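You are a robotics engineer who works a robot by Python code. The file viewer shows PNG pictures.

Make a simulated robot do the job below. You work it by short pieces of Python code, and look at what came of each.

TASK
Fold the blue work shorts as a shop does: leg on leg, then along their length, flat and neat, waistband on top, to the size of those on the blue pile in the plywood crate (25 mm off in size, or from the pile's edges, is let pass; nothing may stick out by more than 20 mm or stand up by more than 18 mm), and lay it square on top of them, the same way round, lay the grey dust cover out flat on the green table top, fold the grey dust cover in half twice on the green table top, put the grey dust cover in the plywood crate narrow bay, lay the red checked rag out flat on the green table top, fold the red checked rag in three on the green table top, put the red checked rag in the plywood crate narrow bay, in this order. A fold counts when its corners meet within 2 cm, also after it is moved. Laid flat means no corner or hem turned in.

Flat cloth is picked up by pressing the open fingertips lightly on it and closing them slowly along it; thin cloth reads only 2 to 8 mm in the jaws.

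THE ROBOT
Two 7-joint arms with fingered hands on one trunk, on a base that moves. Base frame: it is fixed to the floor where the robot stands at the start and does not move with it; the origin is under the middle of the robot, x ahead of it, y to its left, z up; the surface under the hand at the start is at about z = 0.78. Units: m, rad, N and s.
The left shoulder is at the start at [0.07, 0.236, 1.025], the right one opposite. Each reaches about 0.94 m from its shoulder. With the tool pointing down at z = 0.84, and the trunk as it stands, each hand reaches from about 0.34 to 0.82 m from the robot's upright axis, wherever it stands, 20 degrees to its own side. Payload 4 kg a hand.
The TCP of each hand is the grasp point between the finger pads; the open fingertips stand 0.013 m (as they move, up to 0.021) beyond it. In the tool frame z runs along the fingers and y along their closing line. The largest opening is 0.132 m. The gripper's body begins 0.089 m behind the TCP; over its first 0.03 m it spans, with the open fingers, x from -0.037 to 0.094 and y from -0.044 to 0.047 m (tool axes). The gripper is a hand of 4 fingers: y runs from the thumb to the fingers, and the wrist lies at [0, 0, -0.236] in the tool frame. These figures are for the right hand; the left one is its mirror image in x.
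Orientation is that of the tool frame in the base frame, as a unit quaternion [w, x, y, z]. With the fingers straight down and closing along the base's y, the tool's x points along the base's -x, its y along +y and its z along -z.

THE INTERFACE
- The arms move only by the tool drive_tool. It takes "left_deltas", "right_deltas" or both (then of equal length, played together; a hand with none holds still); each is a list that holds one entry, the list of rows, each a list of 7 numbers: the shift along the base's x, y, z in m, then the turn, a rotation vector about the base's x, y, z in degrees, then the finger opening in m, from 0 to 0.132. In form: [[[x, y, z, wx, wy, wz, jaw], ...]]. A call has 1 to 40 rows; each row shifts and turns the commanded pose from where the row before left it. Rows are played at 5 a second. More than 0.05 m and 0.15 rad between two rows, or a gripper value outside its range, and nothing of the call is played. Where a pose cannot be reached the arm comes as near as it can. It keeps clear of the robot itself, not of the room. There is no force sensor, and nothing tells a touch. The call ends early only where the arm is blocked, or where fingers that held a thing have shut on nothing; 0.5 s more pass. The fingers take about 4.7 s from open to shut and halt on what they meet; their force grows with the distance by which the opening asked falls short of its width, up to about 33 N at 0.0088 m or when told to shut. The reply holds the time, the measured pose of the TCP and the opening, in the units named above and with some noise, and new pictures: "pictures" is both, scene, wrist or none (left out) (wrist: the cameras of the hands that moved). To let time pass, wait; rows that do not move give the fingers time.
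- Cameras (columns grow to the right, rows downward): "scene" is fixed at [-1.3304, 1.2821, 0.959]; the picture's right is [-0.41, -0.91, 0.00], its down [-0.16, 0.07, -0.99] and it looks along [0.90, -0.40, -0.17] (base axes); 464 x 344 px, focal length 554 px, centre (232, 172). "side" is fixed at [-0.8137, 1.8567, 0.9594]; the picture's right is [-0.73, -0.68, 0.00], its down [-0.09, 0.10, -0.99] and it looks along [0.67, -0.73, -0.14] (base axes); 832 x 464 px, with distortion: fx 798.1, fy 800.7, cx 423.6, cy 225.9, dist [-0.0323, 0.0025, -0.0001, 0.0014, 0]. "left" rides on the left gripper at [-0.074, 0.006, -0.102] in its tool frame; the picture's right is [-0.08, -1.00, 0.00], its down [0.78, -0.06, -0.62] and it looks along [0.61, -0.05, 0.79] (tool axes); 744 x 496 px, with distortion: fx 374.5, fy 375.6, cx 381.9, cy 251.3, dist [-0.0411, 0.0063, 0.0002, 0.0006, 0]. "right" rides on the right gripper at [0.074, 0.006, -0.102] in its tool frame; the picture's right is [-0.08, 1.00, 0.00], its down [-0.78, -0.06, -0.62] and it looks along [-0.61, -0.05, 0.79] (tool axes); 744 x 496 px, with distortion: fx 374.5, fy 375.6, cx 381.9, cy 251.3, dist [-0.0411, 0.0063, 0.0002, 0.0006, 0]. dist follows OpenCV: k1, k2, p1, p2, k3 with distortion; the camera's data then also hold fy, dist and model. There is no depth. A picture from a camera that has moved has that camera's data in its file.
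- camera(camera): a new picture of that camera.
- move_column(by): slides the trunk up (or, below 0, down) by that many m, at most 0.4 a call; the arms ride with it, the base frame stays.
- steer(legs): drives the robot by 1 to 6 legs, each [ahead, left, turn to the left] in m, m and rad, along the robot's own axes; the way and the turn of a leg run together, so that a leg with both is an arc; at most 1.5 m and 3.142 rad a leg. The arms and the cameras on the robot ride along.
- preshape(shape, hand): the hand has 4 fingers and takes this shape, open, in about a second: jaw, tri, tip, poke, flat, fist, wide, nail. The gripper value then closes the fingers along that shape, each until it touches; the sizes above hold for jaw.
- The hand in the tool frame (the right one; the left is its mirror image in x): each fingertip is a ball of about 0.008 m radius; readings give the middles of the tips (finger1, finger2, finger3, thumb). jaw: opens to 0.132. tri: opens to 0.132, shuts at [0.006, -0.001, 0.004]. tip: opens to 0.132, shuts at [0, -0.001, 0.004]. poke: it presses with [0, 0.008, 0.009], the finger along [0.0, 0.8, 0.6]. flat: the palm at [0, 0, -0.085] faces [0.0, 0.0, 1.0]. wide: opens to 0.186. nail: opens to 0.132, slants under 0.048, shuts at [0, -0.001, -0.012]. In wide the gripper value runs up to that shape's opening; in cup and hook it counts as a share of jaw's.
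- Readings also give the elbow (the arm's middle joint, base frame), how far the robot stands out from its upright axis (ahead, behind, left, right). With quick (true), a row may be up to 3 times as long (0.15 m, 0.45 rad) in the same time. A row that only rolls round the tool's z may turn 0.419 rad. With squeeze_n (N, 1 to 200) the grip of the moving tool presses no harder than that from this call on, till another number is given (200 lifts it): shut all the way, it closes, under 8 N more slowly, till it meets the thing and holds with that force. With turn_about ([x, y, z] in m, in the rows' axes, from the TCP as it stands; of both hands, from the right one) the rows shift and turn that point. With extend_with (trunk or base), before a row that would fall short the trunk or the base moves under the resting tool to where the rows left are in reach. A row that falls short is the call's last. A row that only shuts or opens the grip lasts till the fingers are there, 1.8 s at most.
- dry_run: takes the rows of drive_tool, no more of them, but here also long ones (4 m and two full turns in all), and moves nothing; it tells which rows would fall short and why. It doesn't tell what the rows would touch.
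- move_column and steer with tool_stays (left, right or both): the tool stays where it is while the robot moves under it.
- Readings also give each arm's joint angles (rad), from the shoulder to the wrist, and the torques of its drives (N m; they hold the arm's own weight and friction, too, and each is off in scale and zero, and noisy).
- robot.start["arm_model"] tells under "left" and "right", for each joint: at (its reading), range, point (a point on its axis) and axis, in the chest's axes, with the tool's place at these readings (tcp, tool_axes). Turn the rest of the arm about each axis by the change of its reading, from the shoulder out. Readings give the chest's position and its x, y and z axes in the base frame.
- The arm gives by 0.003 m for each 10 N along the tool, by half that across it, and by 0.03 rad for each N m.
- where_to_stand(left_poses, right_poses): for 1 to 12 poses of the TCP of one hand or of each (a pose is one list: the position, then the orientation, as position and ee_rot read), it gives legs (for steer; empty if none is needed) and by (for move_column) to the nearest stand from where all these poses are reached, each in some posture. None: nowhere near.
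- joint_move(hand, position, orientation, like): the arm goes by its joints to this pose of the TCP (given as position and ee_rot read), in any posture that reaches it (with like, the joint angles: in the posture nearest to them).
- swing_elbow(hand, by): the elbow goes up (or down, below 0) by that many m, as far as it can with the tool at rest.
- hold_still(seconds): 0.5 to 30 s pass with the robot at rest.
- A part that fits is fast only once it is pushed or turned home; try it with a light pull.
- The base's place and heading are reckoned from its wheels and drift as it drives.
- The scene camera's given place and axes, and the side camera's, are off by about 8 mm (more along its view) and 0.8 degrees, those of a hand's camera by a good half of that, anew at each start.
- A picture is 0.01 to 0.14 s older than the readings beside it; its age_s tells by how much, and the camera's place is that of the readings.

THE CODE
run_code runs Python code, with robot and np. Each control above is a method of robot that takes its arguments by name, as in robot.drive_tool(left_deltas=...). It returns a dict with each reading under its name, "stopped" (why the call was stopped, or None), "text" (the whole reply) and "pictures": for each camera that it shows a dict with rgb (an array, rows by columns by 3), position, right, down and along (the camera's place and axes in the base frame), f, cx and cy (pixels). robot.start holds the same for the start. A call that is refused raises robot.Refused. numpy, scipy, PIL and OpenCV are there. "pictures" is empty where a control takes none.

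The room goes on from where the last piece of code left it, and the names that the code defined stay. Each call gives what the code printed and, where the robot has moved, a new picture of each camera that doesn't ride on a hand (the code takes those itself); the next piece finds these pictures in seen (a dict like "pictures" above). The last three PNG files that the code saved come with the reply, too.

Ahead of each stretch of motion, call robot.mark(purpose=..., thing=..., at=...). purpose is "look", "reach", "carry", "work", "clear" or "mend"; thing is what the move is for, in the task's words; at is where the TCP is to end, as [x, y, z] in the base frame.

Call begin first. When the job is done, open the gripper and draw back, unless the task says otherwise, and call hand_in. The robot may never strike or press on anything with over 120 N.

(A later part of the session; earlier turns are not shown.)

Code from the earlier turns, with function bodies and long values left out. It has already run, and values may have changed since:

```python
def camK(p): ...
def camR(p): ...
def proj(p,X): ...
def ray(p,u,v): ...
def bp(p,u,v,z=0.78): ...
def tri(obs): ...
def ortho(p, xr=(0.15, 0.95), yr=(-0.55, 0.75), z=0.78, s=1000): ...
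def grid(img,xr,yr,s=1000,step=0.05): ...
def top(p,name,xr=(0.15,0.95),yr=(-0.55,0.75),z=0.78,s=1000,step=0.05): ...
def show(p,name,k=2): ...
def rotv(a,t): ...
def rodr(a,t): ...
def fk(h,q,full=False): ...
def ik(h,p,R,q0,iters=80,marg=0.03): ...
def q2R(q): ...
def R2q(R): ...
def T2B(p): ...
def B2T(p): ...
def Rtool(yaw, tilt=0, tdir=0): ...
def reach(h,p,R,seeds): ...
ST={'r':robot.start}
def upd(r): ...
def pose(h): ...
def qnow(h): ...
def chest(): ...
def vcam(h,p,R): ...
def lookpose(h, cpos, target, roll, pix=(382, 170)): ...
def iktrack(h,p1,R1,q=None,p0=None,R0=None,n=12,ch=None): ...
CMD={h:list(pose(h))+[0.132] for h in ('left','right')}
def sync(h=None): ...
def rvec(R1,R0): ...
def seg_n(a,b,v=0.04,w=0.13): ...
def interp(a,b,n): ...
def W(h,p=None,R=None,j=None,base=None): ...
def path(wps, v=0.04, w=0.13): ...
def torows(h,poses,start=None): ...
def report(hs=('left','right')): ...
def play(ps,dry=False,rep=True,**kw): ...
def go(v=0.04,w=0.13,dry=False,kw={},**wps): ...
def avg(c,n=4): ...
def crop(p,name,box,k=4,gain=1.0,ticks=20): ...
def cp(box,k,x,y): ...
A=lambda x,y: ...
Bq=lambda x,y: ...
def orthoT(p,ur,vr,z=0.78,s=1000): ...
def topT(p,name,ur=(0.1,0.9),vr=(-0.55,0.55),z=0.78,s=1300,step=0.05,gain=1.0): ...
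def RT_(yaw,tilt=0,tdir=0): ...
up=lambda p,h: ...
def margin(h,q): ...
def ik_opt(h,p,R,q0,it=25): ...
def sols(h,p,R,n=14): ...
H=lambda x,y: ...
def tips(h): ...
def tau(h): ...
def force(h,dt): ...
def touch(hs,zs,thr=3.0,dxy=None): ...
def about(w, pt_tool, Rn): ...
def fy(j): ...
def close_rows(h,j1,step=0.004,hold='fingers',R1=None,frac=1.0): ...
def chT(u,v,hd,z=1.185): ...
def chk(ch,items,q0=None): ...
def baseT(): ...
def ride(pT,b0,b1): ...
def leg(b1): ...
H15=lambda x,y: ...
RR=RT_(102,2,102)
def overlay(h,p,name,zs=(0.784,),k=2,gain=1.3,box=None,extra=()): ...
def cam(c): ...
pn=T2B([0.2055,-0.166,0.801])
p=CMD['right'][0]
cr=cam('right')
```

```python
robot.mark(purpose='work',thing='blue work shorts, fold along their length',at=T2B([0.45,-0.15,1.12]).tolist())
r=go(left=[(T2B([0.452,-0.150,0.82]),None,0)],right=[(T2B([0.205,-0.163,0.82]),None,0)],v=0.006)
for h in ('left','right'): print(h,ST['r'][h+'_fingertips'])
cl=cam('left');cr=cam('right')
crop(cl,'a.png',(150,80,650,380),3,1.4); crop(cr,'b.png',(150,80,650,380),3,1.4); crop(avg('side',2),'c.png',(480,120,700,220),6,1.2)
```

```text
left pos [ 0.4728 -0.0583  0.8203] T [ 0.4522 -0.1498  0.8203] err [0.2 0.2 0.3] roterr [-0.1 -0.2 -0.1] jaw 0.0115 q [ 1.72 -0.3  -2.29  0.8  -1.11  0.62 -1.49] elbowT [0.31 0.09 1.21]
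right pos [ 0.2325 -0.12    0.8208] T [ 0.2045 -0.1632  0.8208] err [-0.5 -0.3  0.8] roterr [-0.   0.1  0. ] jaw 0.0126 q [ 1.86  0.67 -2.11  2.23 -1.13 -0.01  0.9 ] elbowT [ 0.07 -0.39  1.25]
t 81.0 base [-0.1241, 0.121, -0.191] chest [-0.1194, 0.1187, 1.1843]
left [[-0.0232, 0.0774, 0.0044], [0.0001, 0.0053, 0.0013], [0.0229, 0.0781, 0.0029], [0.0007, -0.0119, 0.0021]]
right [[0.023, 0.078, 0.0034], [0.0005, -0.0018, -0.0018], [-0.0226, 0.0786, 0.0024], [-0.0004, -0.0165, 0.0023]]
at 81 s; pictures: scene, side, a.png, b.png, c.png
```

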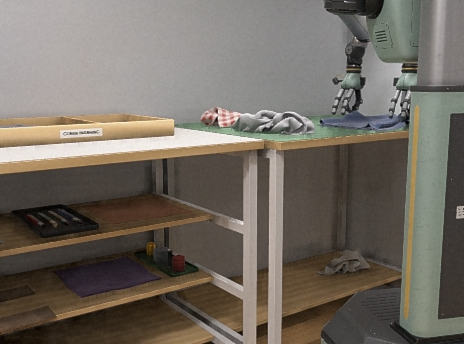

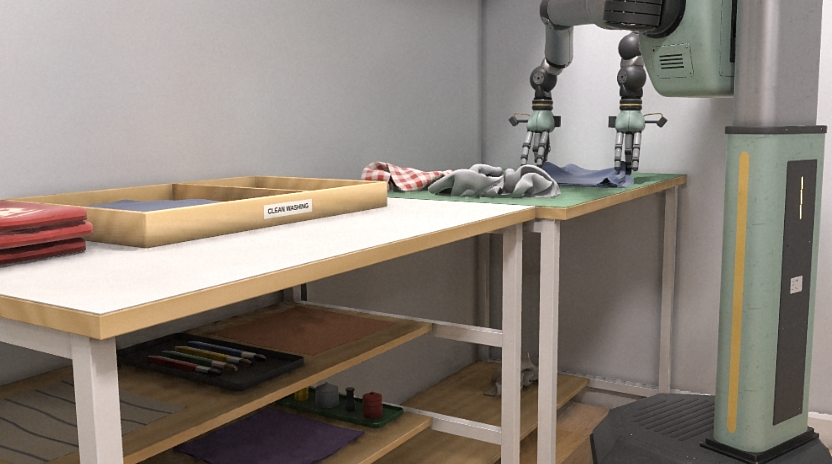

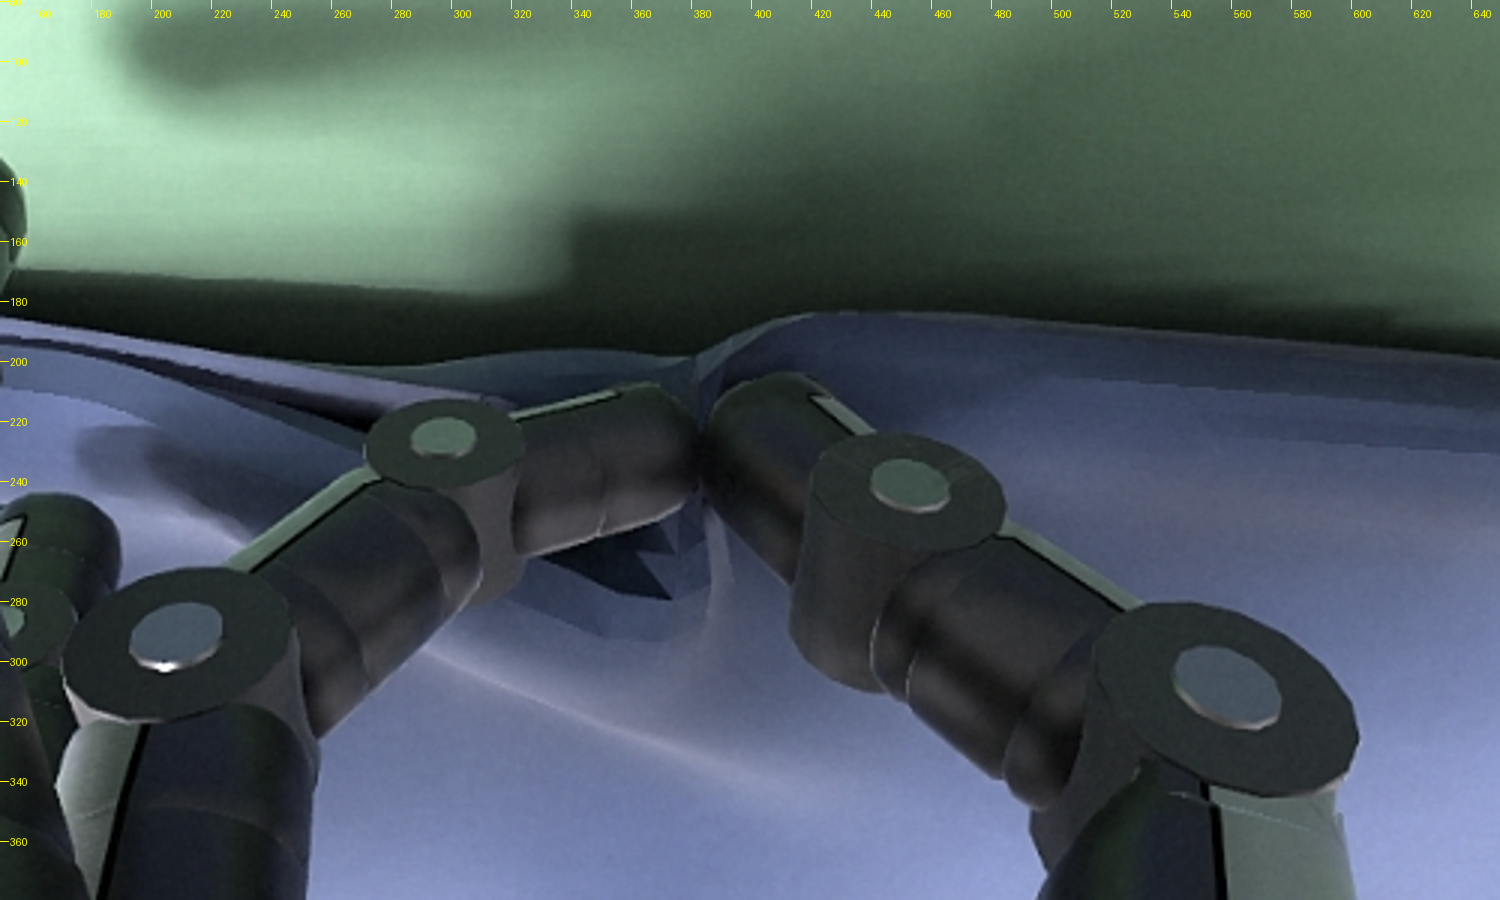

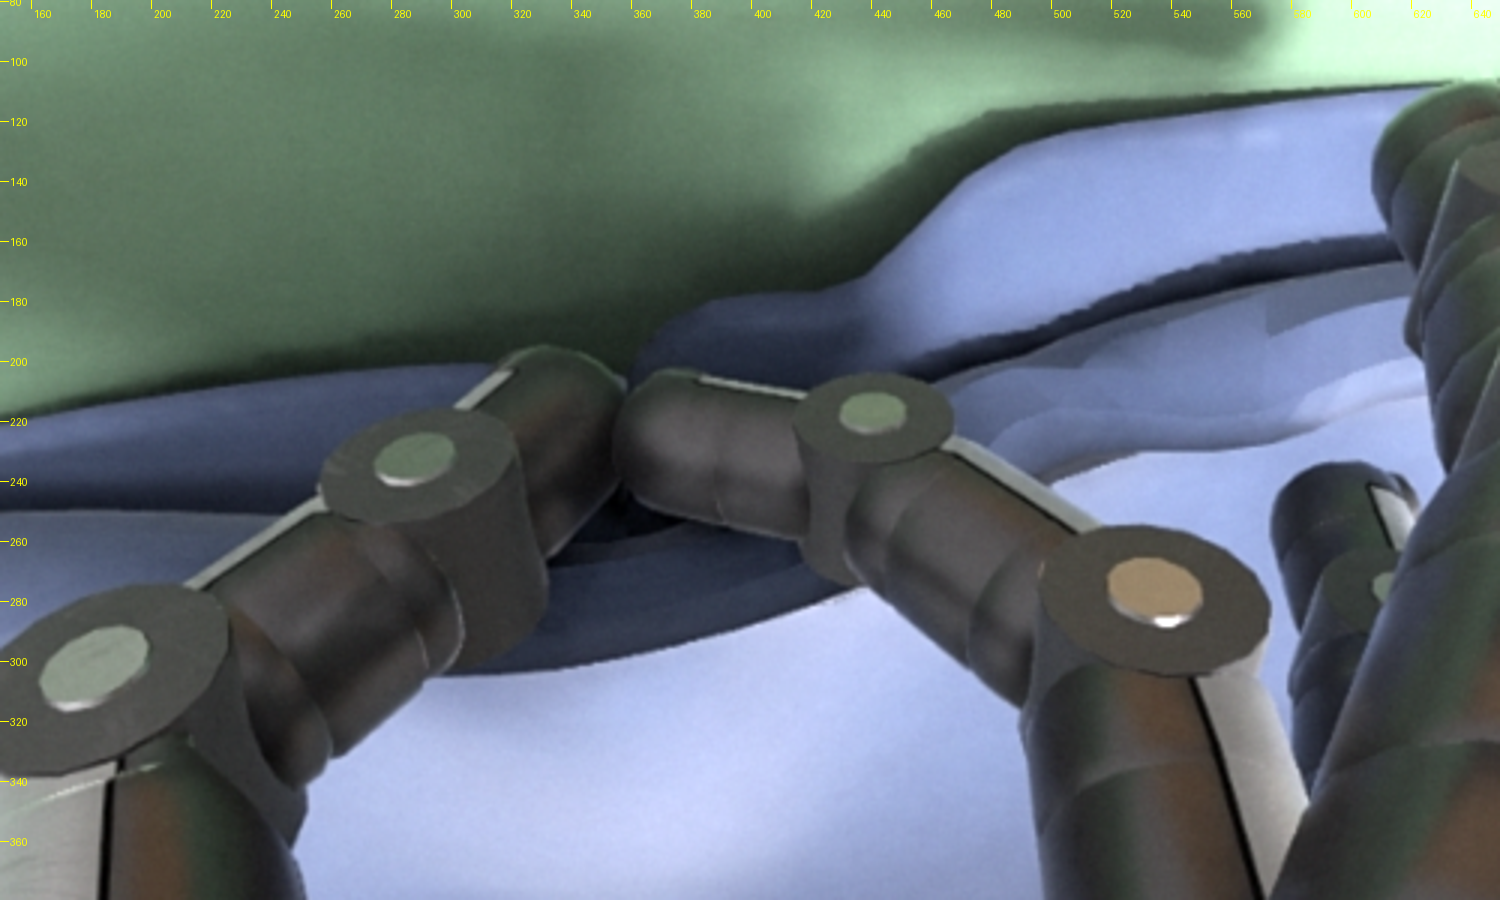

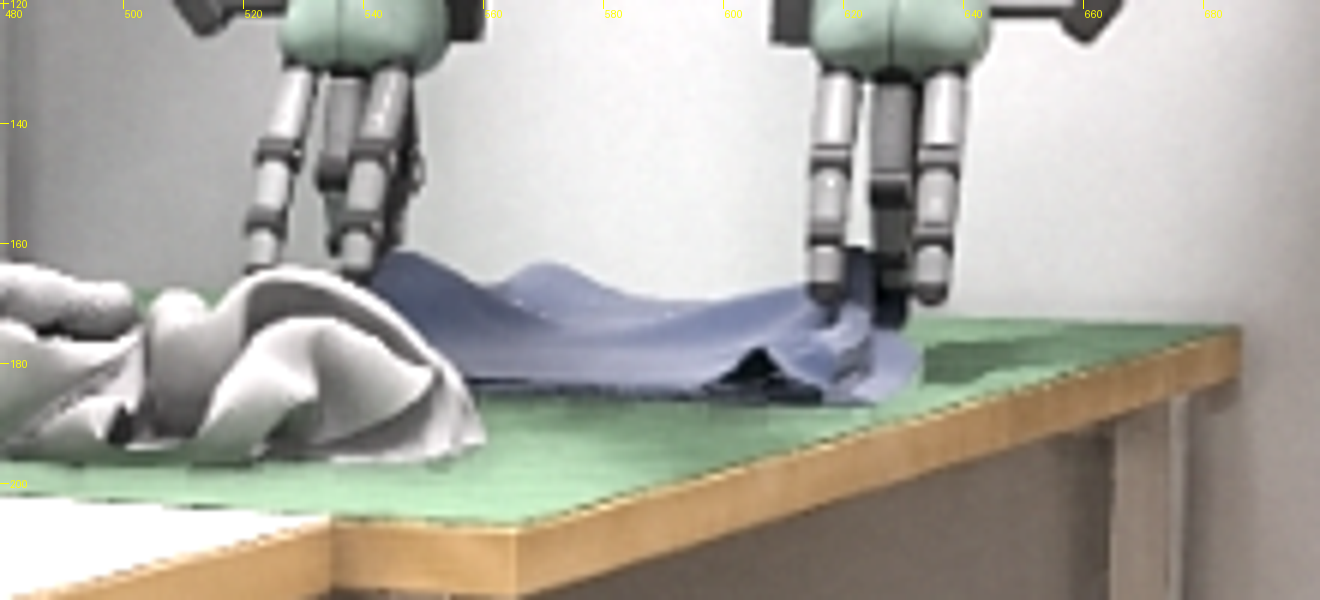

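```python
r=go(left=[(T2B([0.454,-0.145,0.93]),None,0)],right=[(T2B([0.203,-0.160,0.93]),None,0)],v=0.011)
for h in ('left','right'): print(h,ST['r'][h+'_fingertips'])
cl=cam('left');cr=cam('right')
show(cl,'a.png',1.5); show(cr,'b.png',1.5); crop(avg('side',2),'c.png',(480,80,700,220),6,1.2)
```

```text
left pos [ 0.4739 -0.053   0.9311] T [ 0.4543 -0.1448  0.9311] err [0.3 0.2 1.1] roterr [-0.1 -0.3 -0.1] jaw 0.0115 q [ 1.92 -0.27 -2.2   0.85 -1.26  0.72 -1.57] elbowT [0.3  0.11 1.28]
right pos [ 0.2301 -0.1179  0.9305] T [ 0.2025 -0.1607  0.9305] err [-0.3 -0.8  0.5] roterr [ 0.1  0.1 -0.2] jaw 0.0126 q [ 2.1   0.72 -1.97  2.31 -1.25  0.28  0.97] elbowT [ 0.03 -0.39  1.32]
t 83.7 base [-0.1241, 0.121, -0.191] chest [-0.1198, 0.1186, 1.1844]
left [[-0.0232, 0.0774, 0.0044], [0.0001, 0.0053, 0.0013], [0.0229, 0.0781, 0.0029], [0.0007, -0.0119, 0.0021]]
right [[0.023, 0.078, 0.0034], [0.0005, -0.0018, -0.0018], [-0.0226, 0.0786, 0.0024], [-0.0004, -0.0165, 0.0023]]
at 84 s; pictures: scene, side, a.png, b.png, c.png
```

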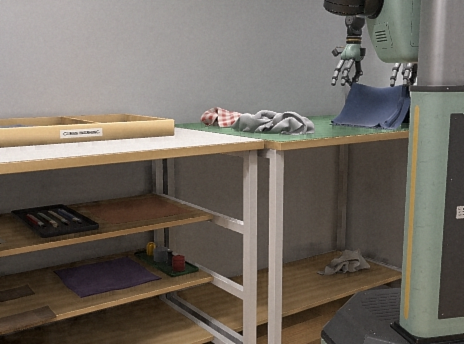

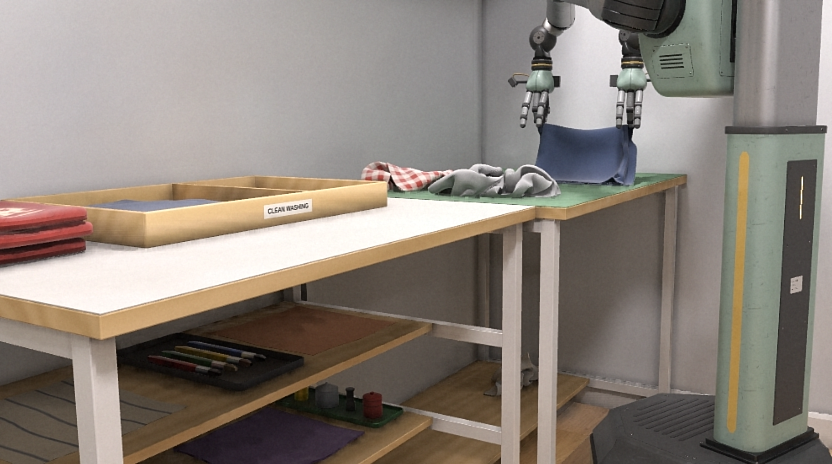

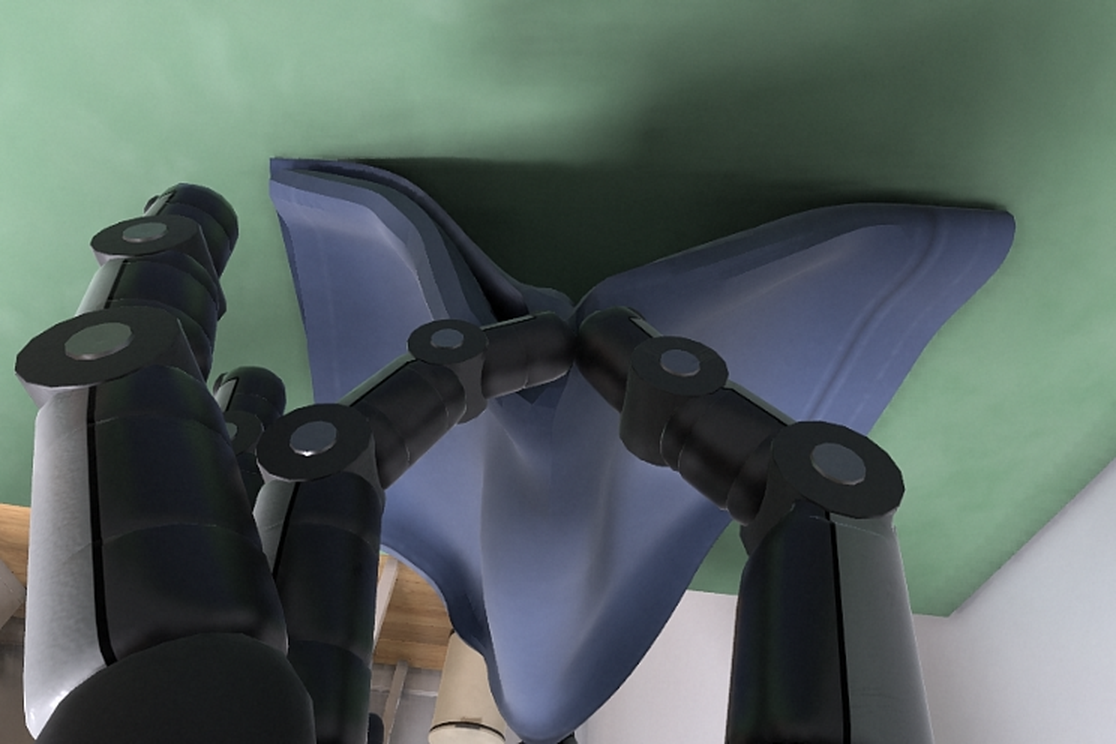

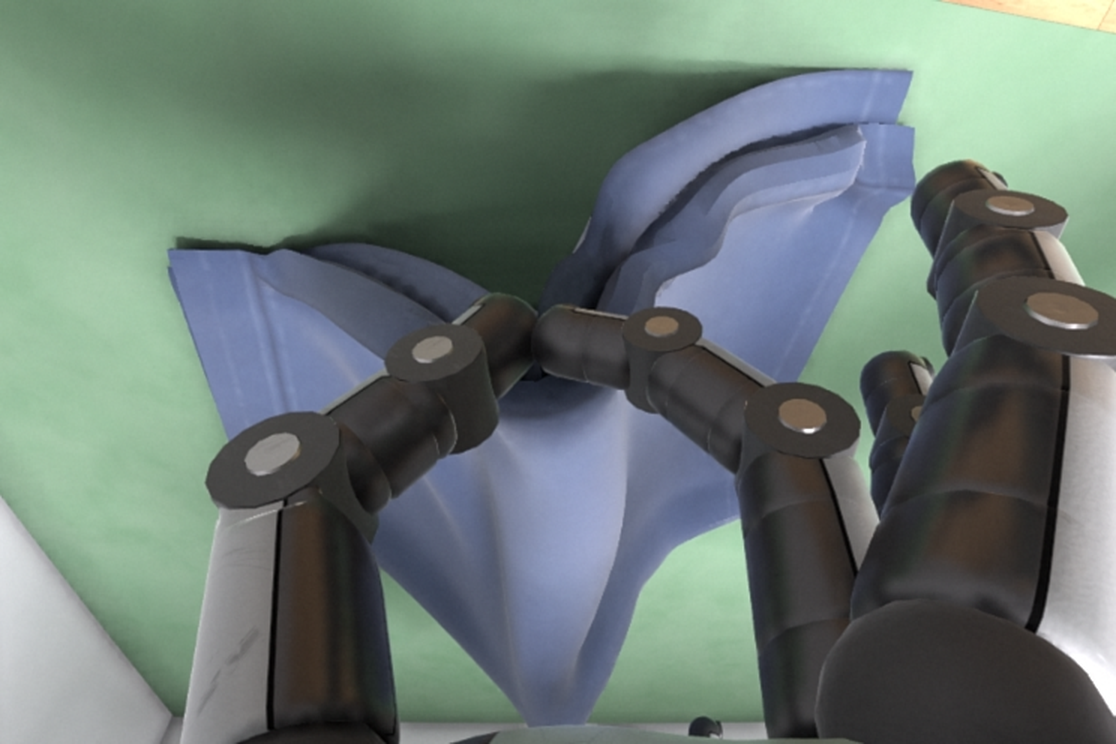

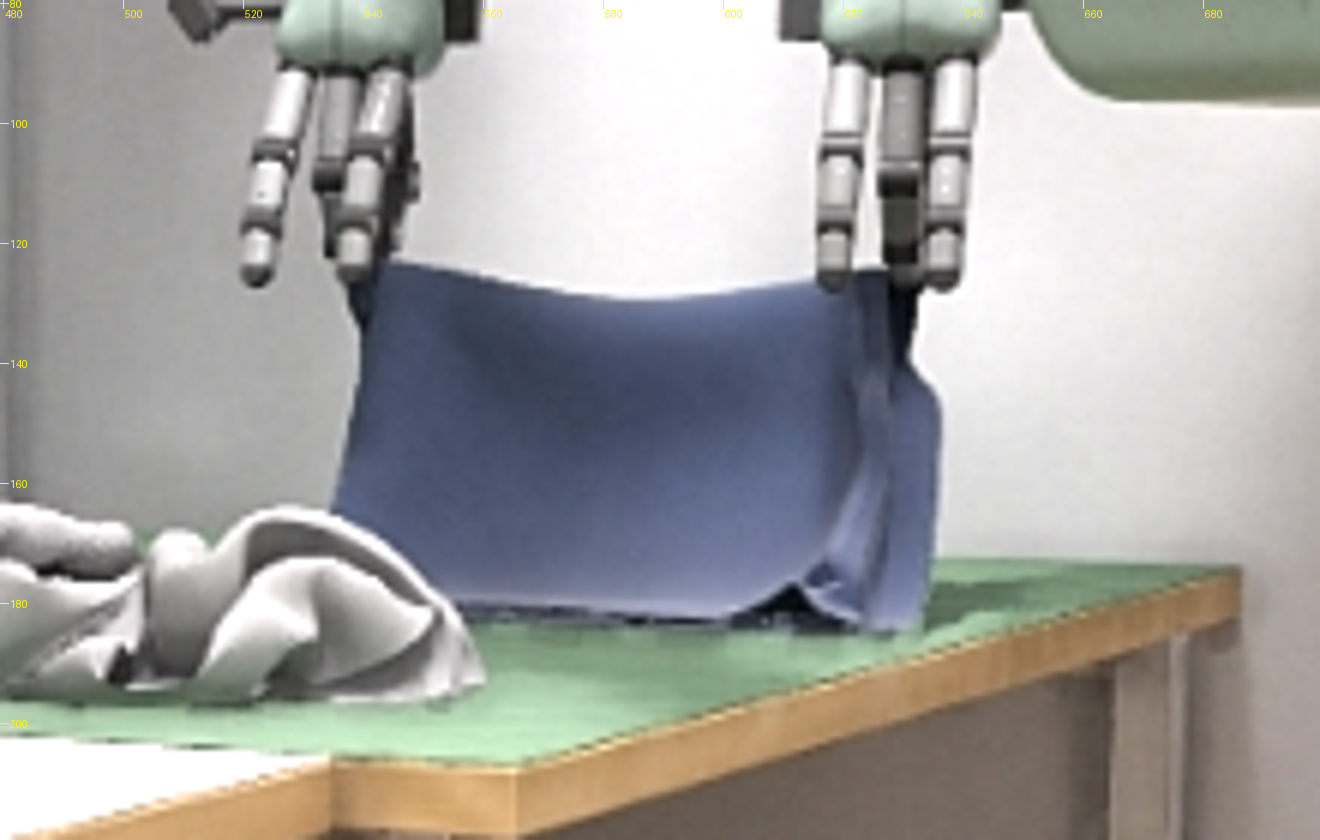

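```python
r=upd(robot.move_column(by=0.20)); sync(); report()
for h in ('left','right'): print(h,ST['r'][h+'_fingertips'])
cl=cam('left');cr=cam('right')
show(cl,'a.png',1.5); show(cr,'b.png',1.5); crop(avg('side',2),'c.png',(480,20,700,220),5,1.2)
```

```text
left pos [ 0.4742 -0.0533  1.1298] T [ 0.4546 -0.1452  1.1298] err [0. 0. 0.] roterr [0. 0. 0.] jaw 0.0115 q [ 1.92 -0.27 -2.19  0.85 -1.27  0.71 -1.57] elbowT [0.3  0.11 1.48]
right pos [ 0.2307 -0.1174  1.1296] T [ 0.2032 -0.1603  1.1296] err [0. 0. 0.] roterr [0. 0. 0.] jaw 0.0126 q [ 2.1   0.71 -1.98  2.32 -1.24  0.28  0.97] elbowT [ 0.03 -0.39  1.52]
t 87.0 base [-0.1241, 0.121, -0.191] chest [-0.1186, 0.1181, 1.3845]
left [[-0.0232, 0.0774, 0.0044], [0.0001, 0.0053, 0.0013], [0.0229, 0.0781, 0.0029], [0.0007, -0.0119, 0.0021]]
right [[0.023, 0.078, 0.0034], [0.0005, -0.0018, -0.0018], [-0.0226, 0.0786, 0.0024], [-0.0004, -0.0165, 0.0023]]
at 88 s; pictures: scene, side, a.png, b.png, c.png
```

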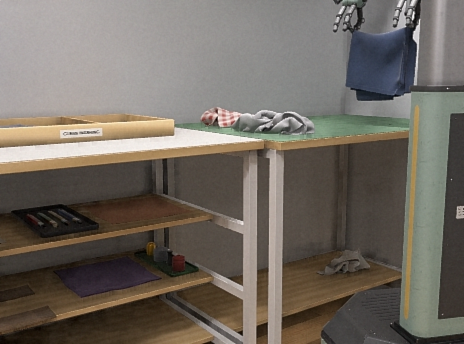

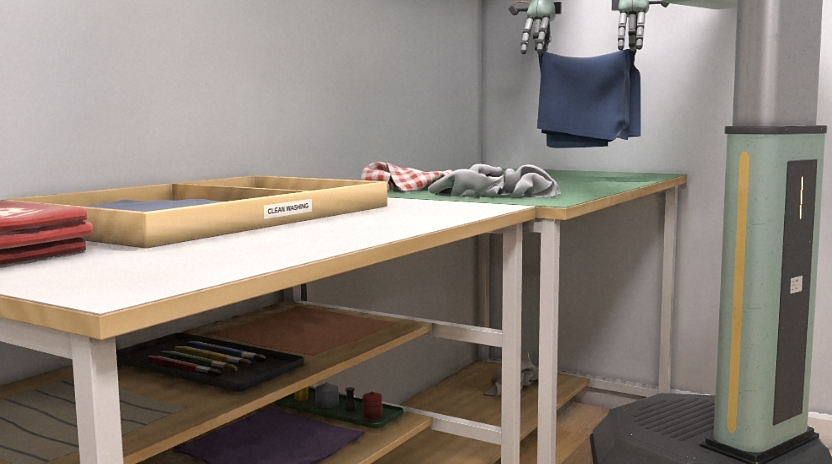

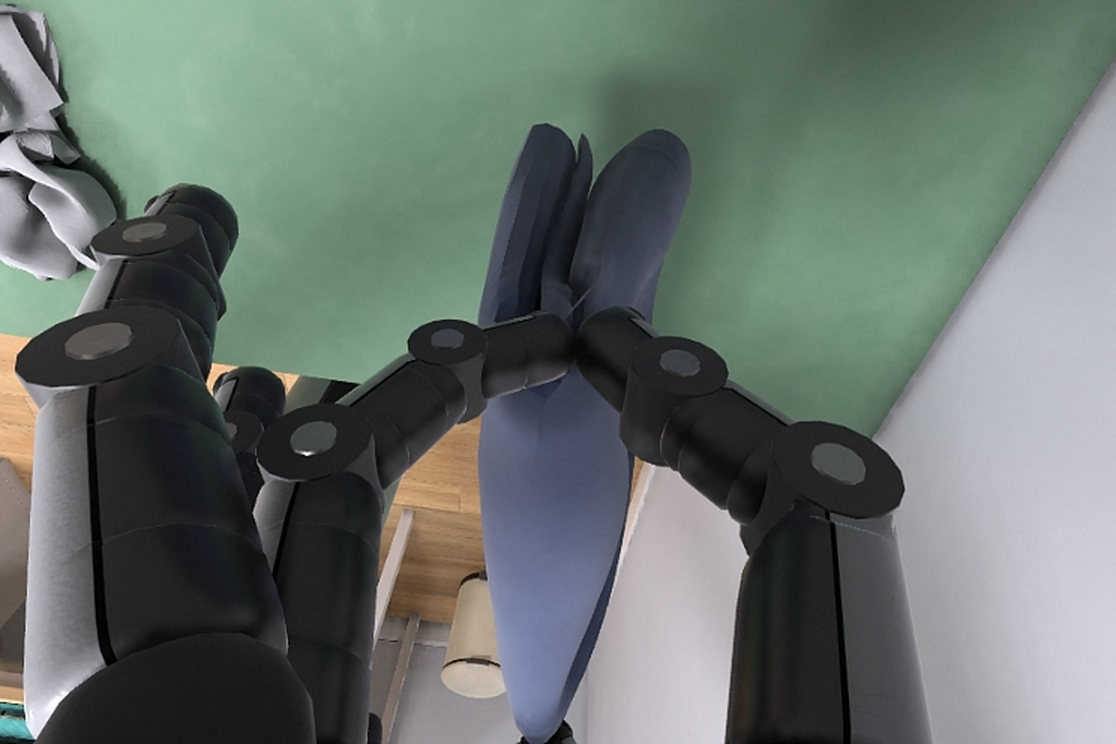

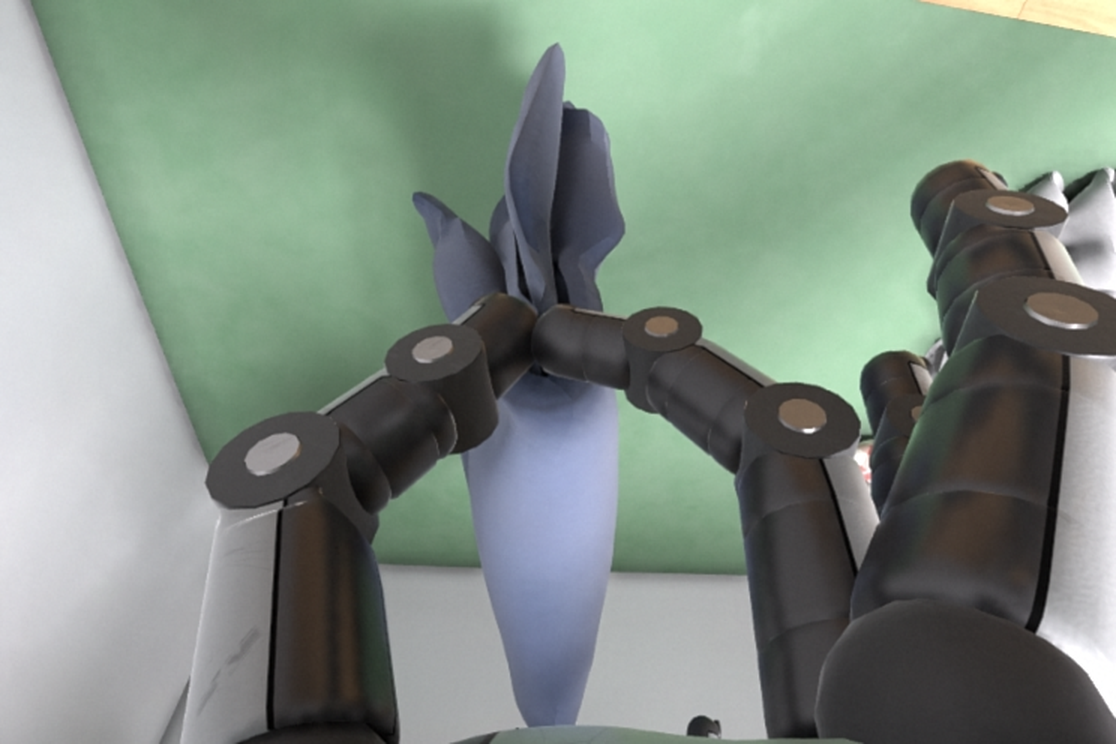

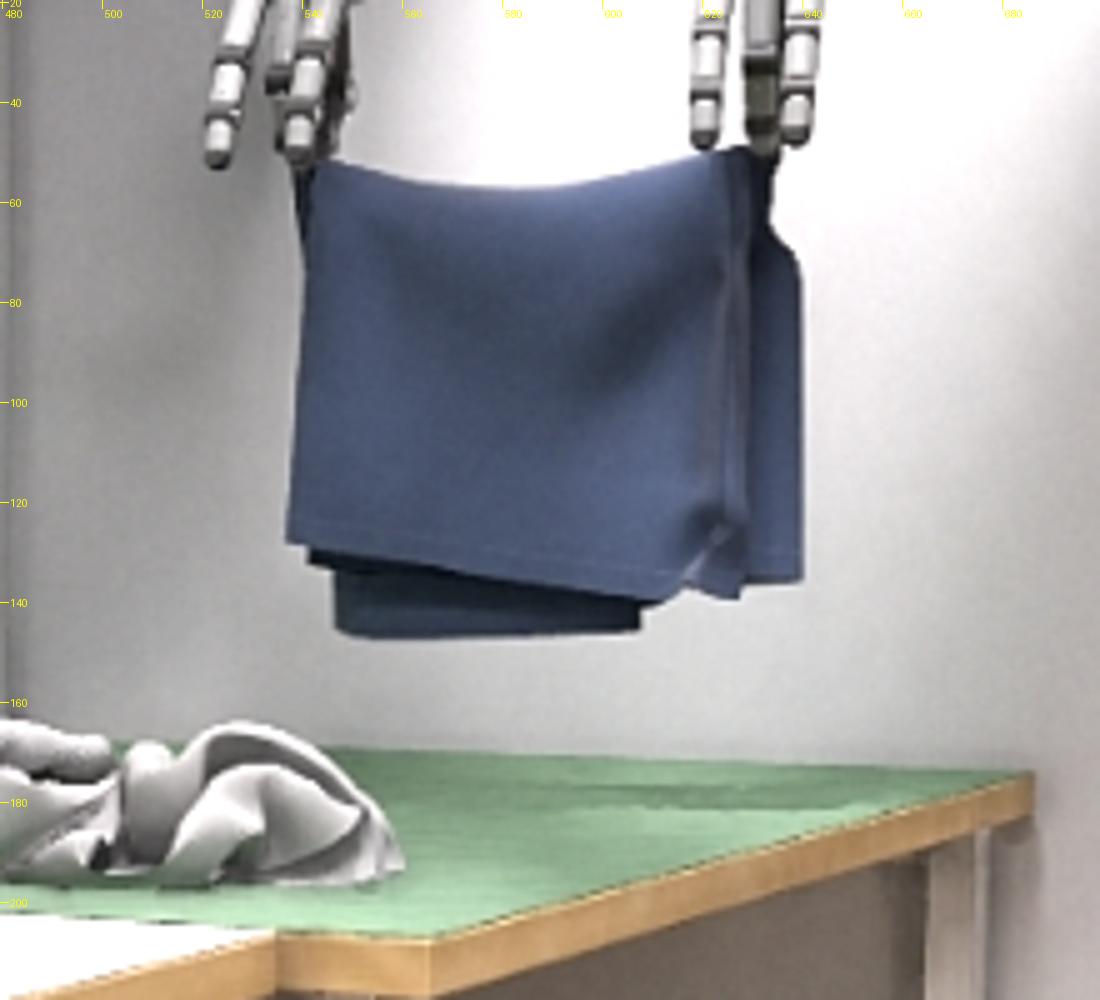

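```python
cr=avg('right',6); s2=avg('side',8); sc2=avg('scene',6)
def enh(p,box,k,name,lo=1,hi=99.5,gam=0.7,ticks=20):
    a=p['rgb'].astype(float); sub=a[box[1]:box[3],box[0]:box[2]]
    l,h=np.percentile(sub,lo),np.percentile(sub,hi); q=dict(p); q['rgb']=(np.clip((a-l)/(h-l),0,1)**gam*255).astype(np.uint8); crop(q,name,box,k,1.0,ticks)
enh(cr,(250,10,450,290),5,'a.png'); enh(s2,(570,40,660,160),10,'b.png',hi=60); enh(sc2,(335,15,425,110),10,'c.png',hi=70)
```

```text
at 90 s; pictures: a.png, b.png, c.png
```

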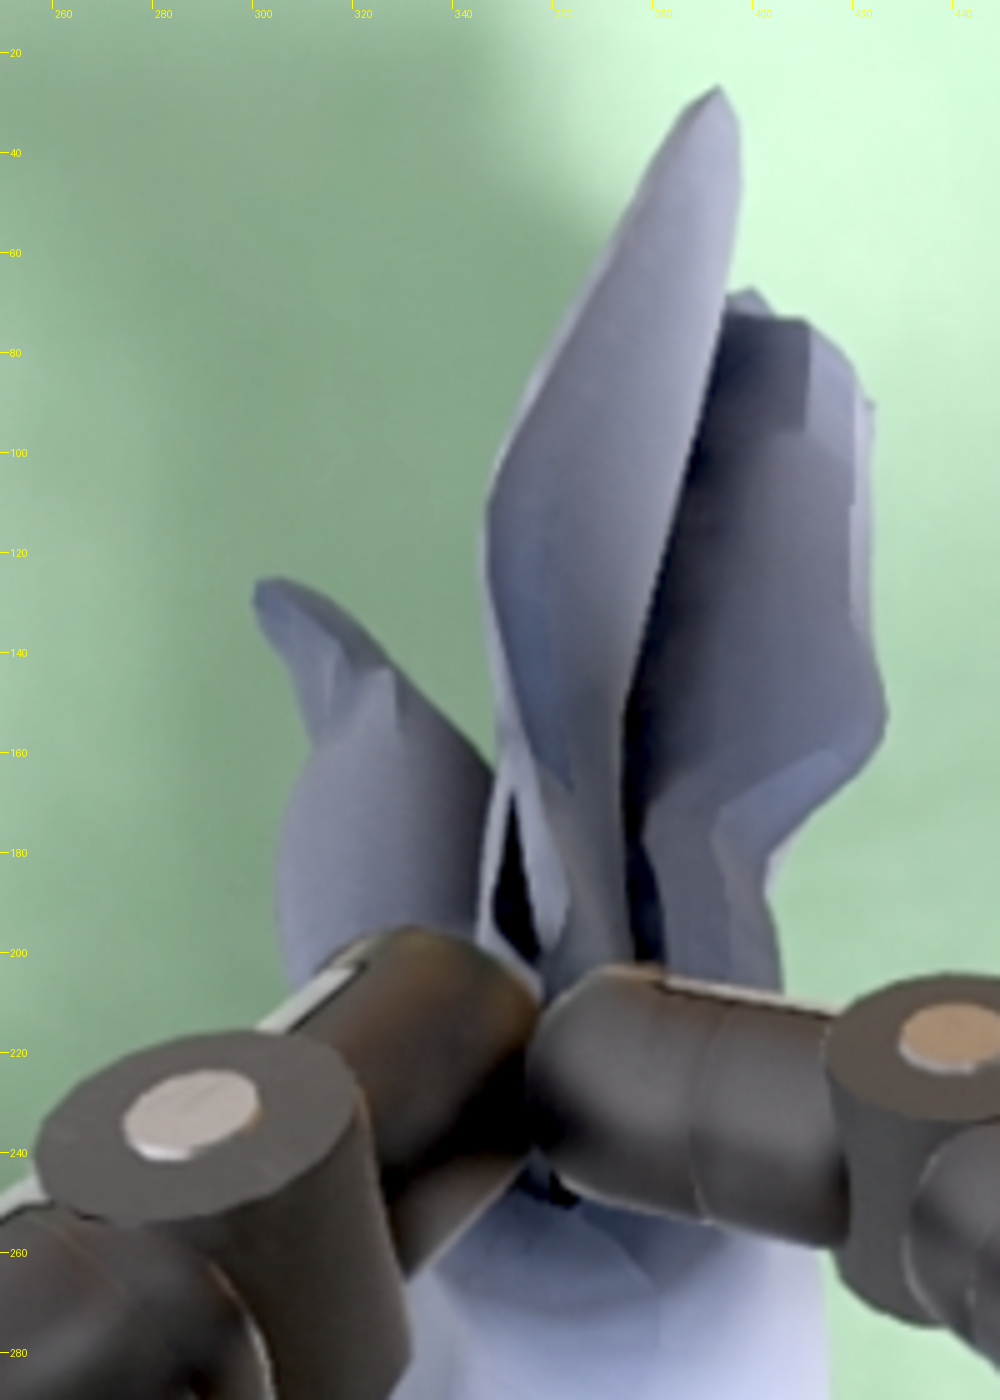

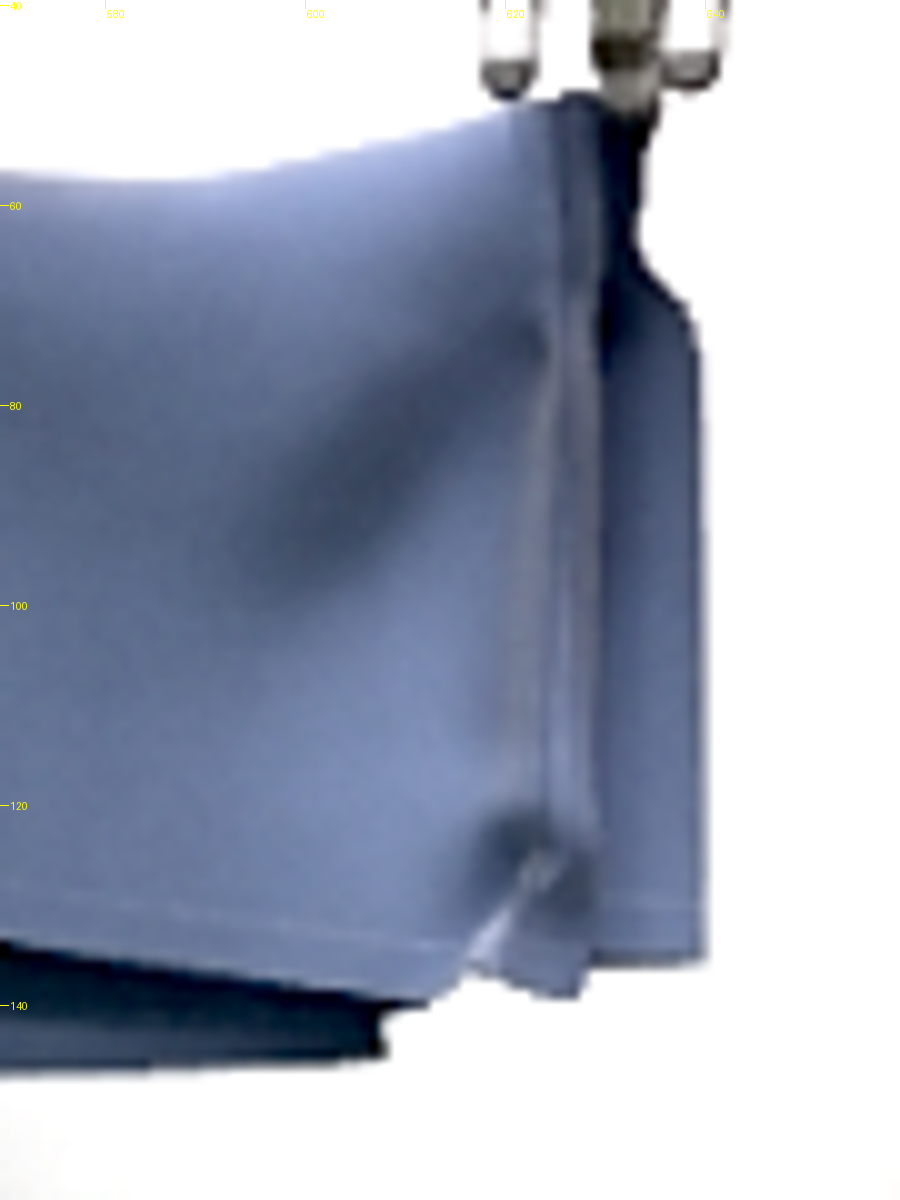

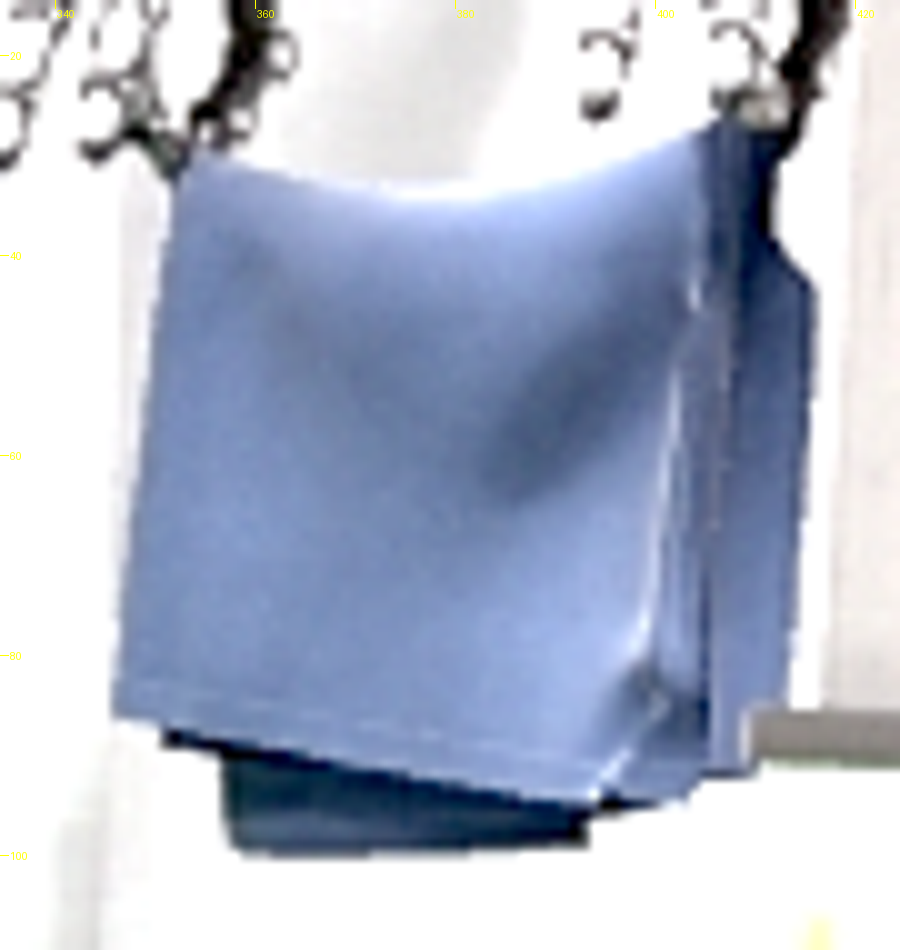

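```python
sync()
L0=B2T(CMD['left'][0]); R0=B2T(CMD['right'][0]); mid0=(L0+R0)/2; dLR=(L0-R0); dLR[2]=0; print(mid0,dLR,np.linalg.norm(dLR))
RLc,RRc=CMD['left'][1],CMD['right'][1]
def pair(mid,rot=0,d=None,RLx=None,RRx=None):
    Rz=rodr(np.array([0,0,1.]),np.radians(rot)); dd=Rz@(dLR if d is None else dLR/np.linalg.norm(dLR)*d)
    return (T2B(np.array(mid)+dd/2),Rz@(RLc if RLx is None else RLx),0),(T2B(np.array(mid)-dd/2),Rz@(RRc if RRx is None else RRx),0)
def pairs(lst): return dict(left=[a for a,b in lst],right=[b for a,b in lst])
wp=[pair([0.335,0.05,1.125]),pair([0.335,0.15,1.085]),pair([0.335,0.15,1.06])]
for th in (75,60,45,30,15,5):
    a=np.radians(th); rr=0.255+0.012*(90-th)/85
    wp.append(pair([0.335+0.017*np.cos(a),0.15-rr*np.cos(a),0.792+rr*np.sin(a)]))
ps=path(pairs(wp),v=0.02); print(len(ps['left']))
play(ps,dry=True)
b=baseT()
for z in (1.385,1.28):
    chk(chT(*b,z=z),[(h,B2T(w[i][0]),w[i][1]) for w in (wp[1],wp[-1]) for i,h in enumerate(('left','right'))])
```

```text
[ 0.3289 -0.1528  1.1297] [0.2513 0.0151 0.    ] 0.25179567113038304
42
left hand would fall short: row 21 (row 21: joint 3 at its end (1 is at the shoulder); short by 0.03 m and 0.0 rad; another posture of the arm reaches the last pose; with extend_with the robot looks for a place from which the rows are in reach)
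left fingertips at the last pose, as now bent (base frame): [[0.491, 0.069, 0.814], [0.488, -0.007, 0.815], [0.446, 0.057, 0.815], [0.492, -0.022, 0.813]]
right fingertips at the last pose, as now bent (base frame): [[0.194, -0.014, 0.816], [0.247, -0.079, 0.818], [0.236, 0.004, 0.816], [0.252, -0.093, 0.813]]
   l [0.4607 0.1576 1.085 ] [ 2.03  0.64 -2.19  1.88 -1.18  0.25 -1.52] e 0.0 m 0.28 elb [0.38 0.4  1.5 ]
   r [0.2093 0.1424 1.085 ] [ 2.03 -0.21 -1.84  2.02 -1.    0.25  1.66] e 0.0 m 0.19 elb [ 0.2  -0.12  1.53]
   l [ 0.4776 -0.1084  0.8153] [ 1.2  -0.37 -2.54  0.28 -0.9   0.59 -1.64] e 0.014 m 0.03 elb [0.27 0.09 1.25]
   r [ 0.2263 -0.1236  0.8153] [ 1.23  0.49 -2.    1.74 -1.02 -0.35  0.61] e 0.0 m 0.45 elb [ 0.1  -0.35  1.27]
   l [0.4607 0.1576 1.085 ] [ 2.31  0.61 -2.25  1.88 -1.22  0.49 -1.53] e 0.0 m 0.24 elb [0.34 0.4  1.47]
   r [0.2093 0.1424 1.085 ] [ 2.31 -0.12 -1.73  2.04 -0.93  0.53  1.69] e 0.0 m 0.28 elb [ 0.14 -0.13  1.51]
   l [ 0.4776 -0.1084  0.8153] [ 1.47 -0.25 -2.26  0.63 -1.1   0.45 -1.67] e 0.0 m 0.15 elb [0.32 0.1  1.23]
   r [ 0.2263 -0.1236  0.8153] [ 1.56  0.5  -2.09  2.   -1.06 -0.19  0.85] e 0.0 m 0.41 elb [ 0.12 -0.36  1.26]
at 90 s; pictures: scene, side
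```

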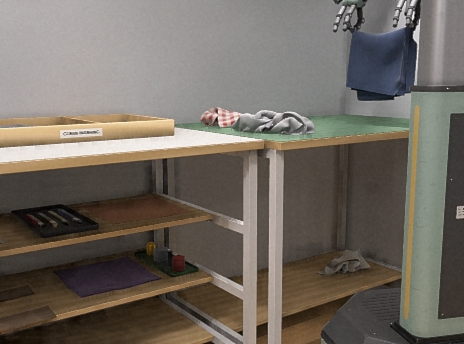

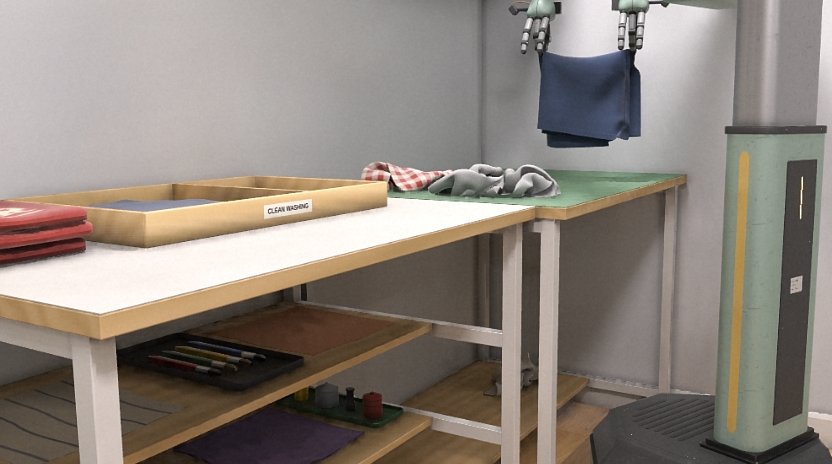

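```python
robot.mark(purpose='mend',thing='blue work shorts, turned-up seam of the upper leg',at=T2B([0.2,-0.12,0.81]).tolist())
ps=path(pairs([pair([0.33,-0.12,1.13]),pair([0.33,0.12,1.13]),pair([0.33,0.15,1.13])]),v=[0.012,0.025,0.01])
r=play(ps)
r=upd(robot.move_column(by=-0.075)); sync(); report()
wp=[]
for th in (78,66,52,38,24,12,4):
    a=np.radians(th); rr=0.258+0.010*(90-th)/86
    tl=rodr(T2B([1,0,0]),np.radians(22*np.clip((60-th)/56,0,1)))
    wp.append(pair([0.33,0.15-rr*np.cos(a),0.792+rr*np.sin(a)],RRx=tl@RRc))
print(wp[-1][1][1][:,2])
ps=path(pairs(wp),v=0.016); play(ps,dry=True)
cl=cam('left');cr=cam('right')
show(cl,'a.png',1.5); show(cr,'b.png',1.5)
```

```text
left pos [0.4152 0.2448 1.1303] T [0.4551 0.1587 1.1303] err [-0.8  1.   0.3] roterr [-0.4  0.2  0. ] jaw 0.0115 q [ 2.09  0.67 -2.09  1.91 -1.29  0.31 -1.51] elbowT [0.37 0.42 1.51]
right pos [0.1717 0.1789 1.1298] T [0.2034 0.1418 1.1298] err [-0.8 -0.8 -0.2] roterr [-0.1 -0.2 -0. ] jaw 0.0126 q [ 2.02 -0.14 -1.68  2.07 -1.16  0.3   1.66] elbowT [ 0.19 -0.14  1.53]
t 94.6 base [-0.1241, 0.121, -0.191] chest [-0.1187, 0.1223, 1.3857]
left pos [0.4146 0.2445 1.0561] T [0.4545 0.1585 1.0561] err [0. 0. 0.] roterr [0. 0. 0.] jaw 0.0115 q [ 2.11  0.66 -2.12  1.91 -1.28  0.32 -1.51] elbowT [0.37 0.41 1.44]
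right pos [0.1712 0.1787 1.056 ] T [0.2029 0.1417 1.056 ] err [0. 0. 0.] roterr [0. 0. 0.] jaw 0.0126 q [ 2.03 -0.14 -1.68  2.07 -1.16  0.3   1.66] elbowT [ 0.19 -0.14  1.46]
t 96.1 base [-0.1241, 0.121, -0.191] chest [-0.1194, 0.1221, 1.3096]
[-0.0879  0.3982 -0.9131]
every row is in reach
left fingertips at the last pose, as now bent (base frame): [[0.471, 0.063, 0.809], [0.468, -0.014, 0.809], [0.426, 0.051, 0.81], [0.472, -0.029, 0.808]]
right fingertips at the last pose, as now bent (base frame): [[0.175, -0.025, 0.837], [0.227, -0.085, 0.811], [0.217, -0.007, 0.84], [0.232, -0.095, 0.801]]
at 96 s; pictures: scene, side, a.png, b.png
```

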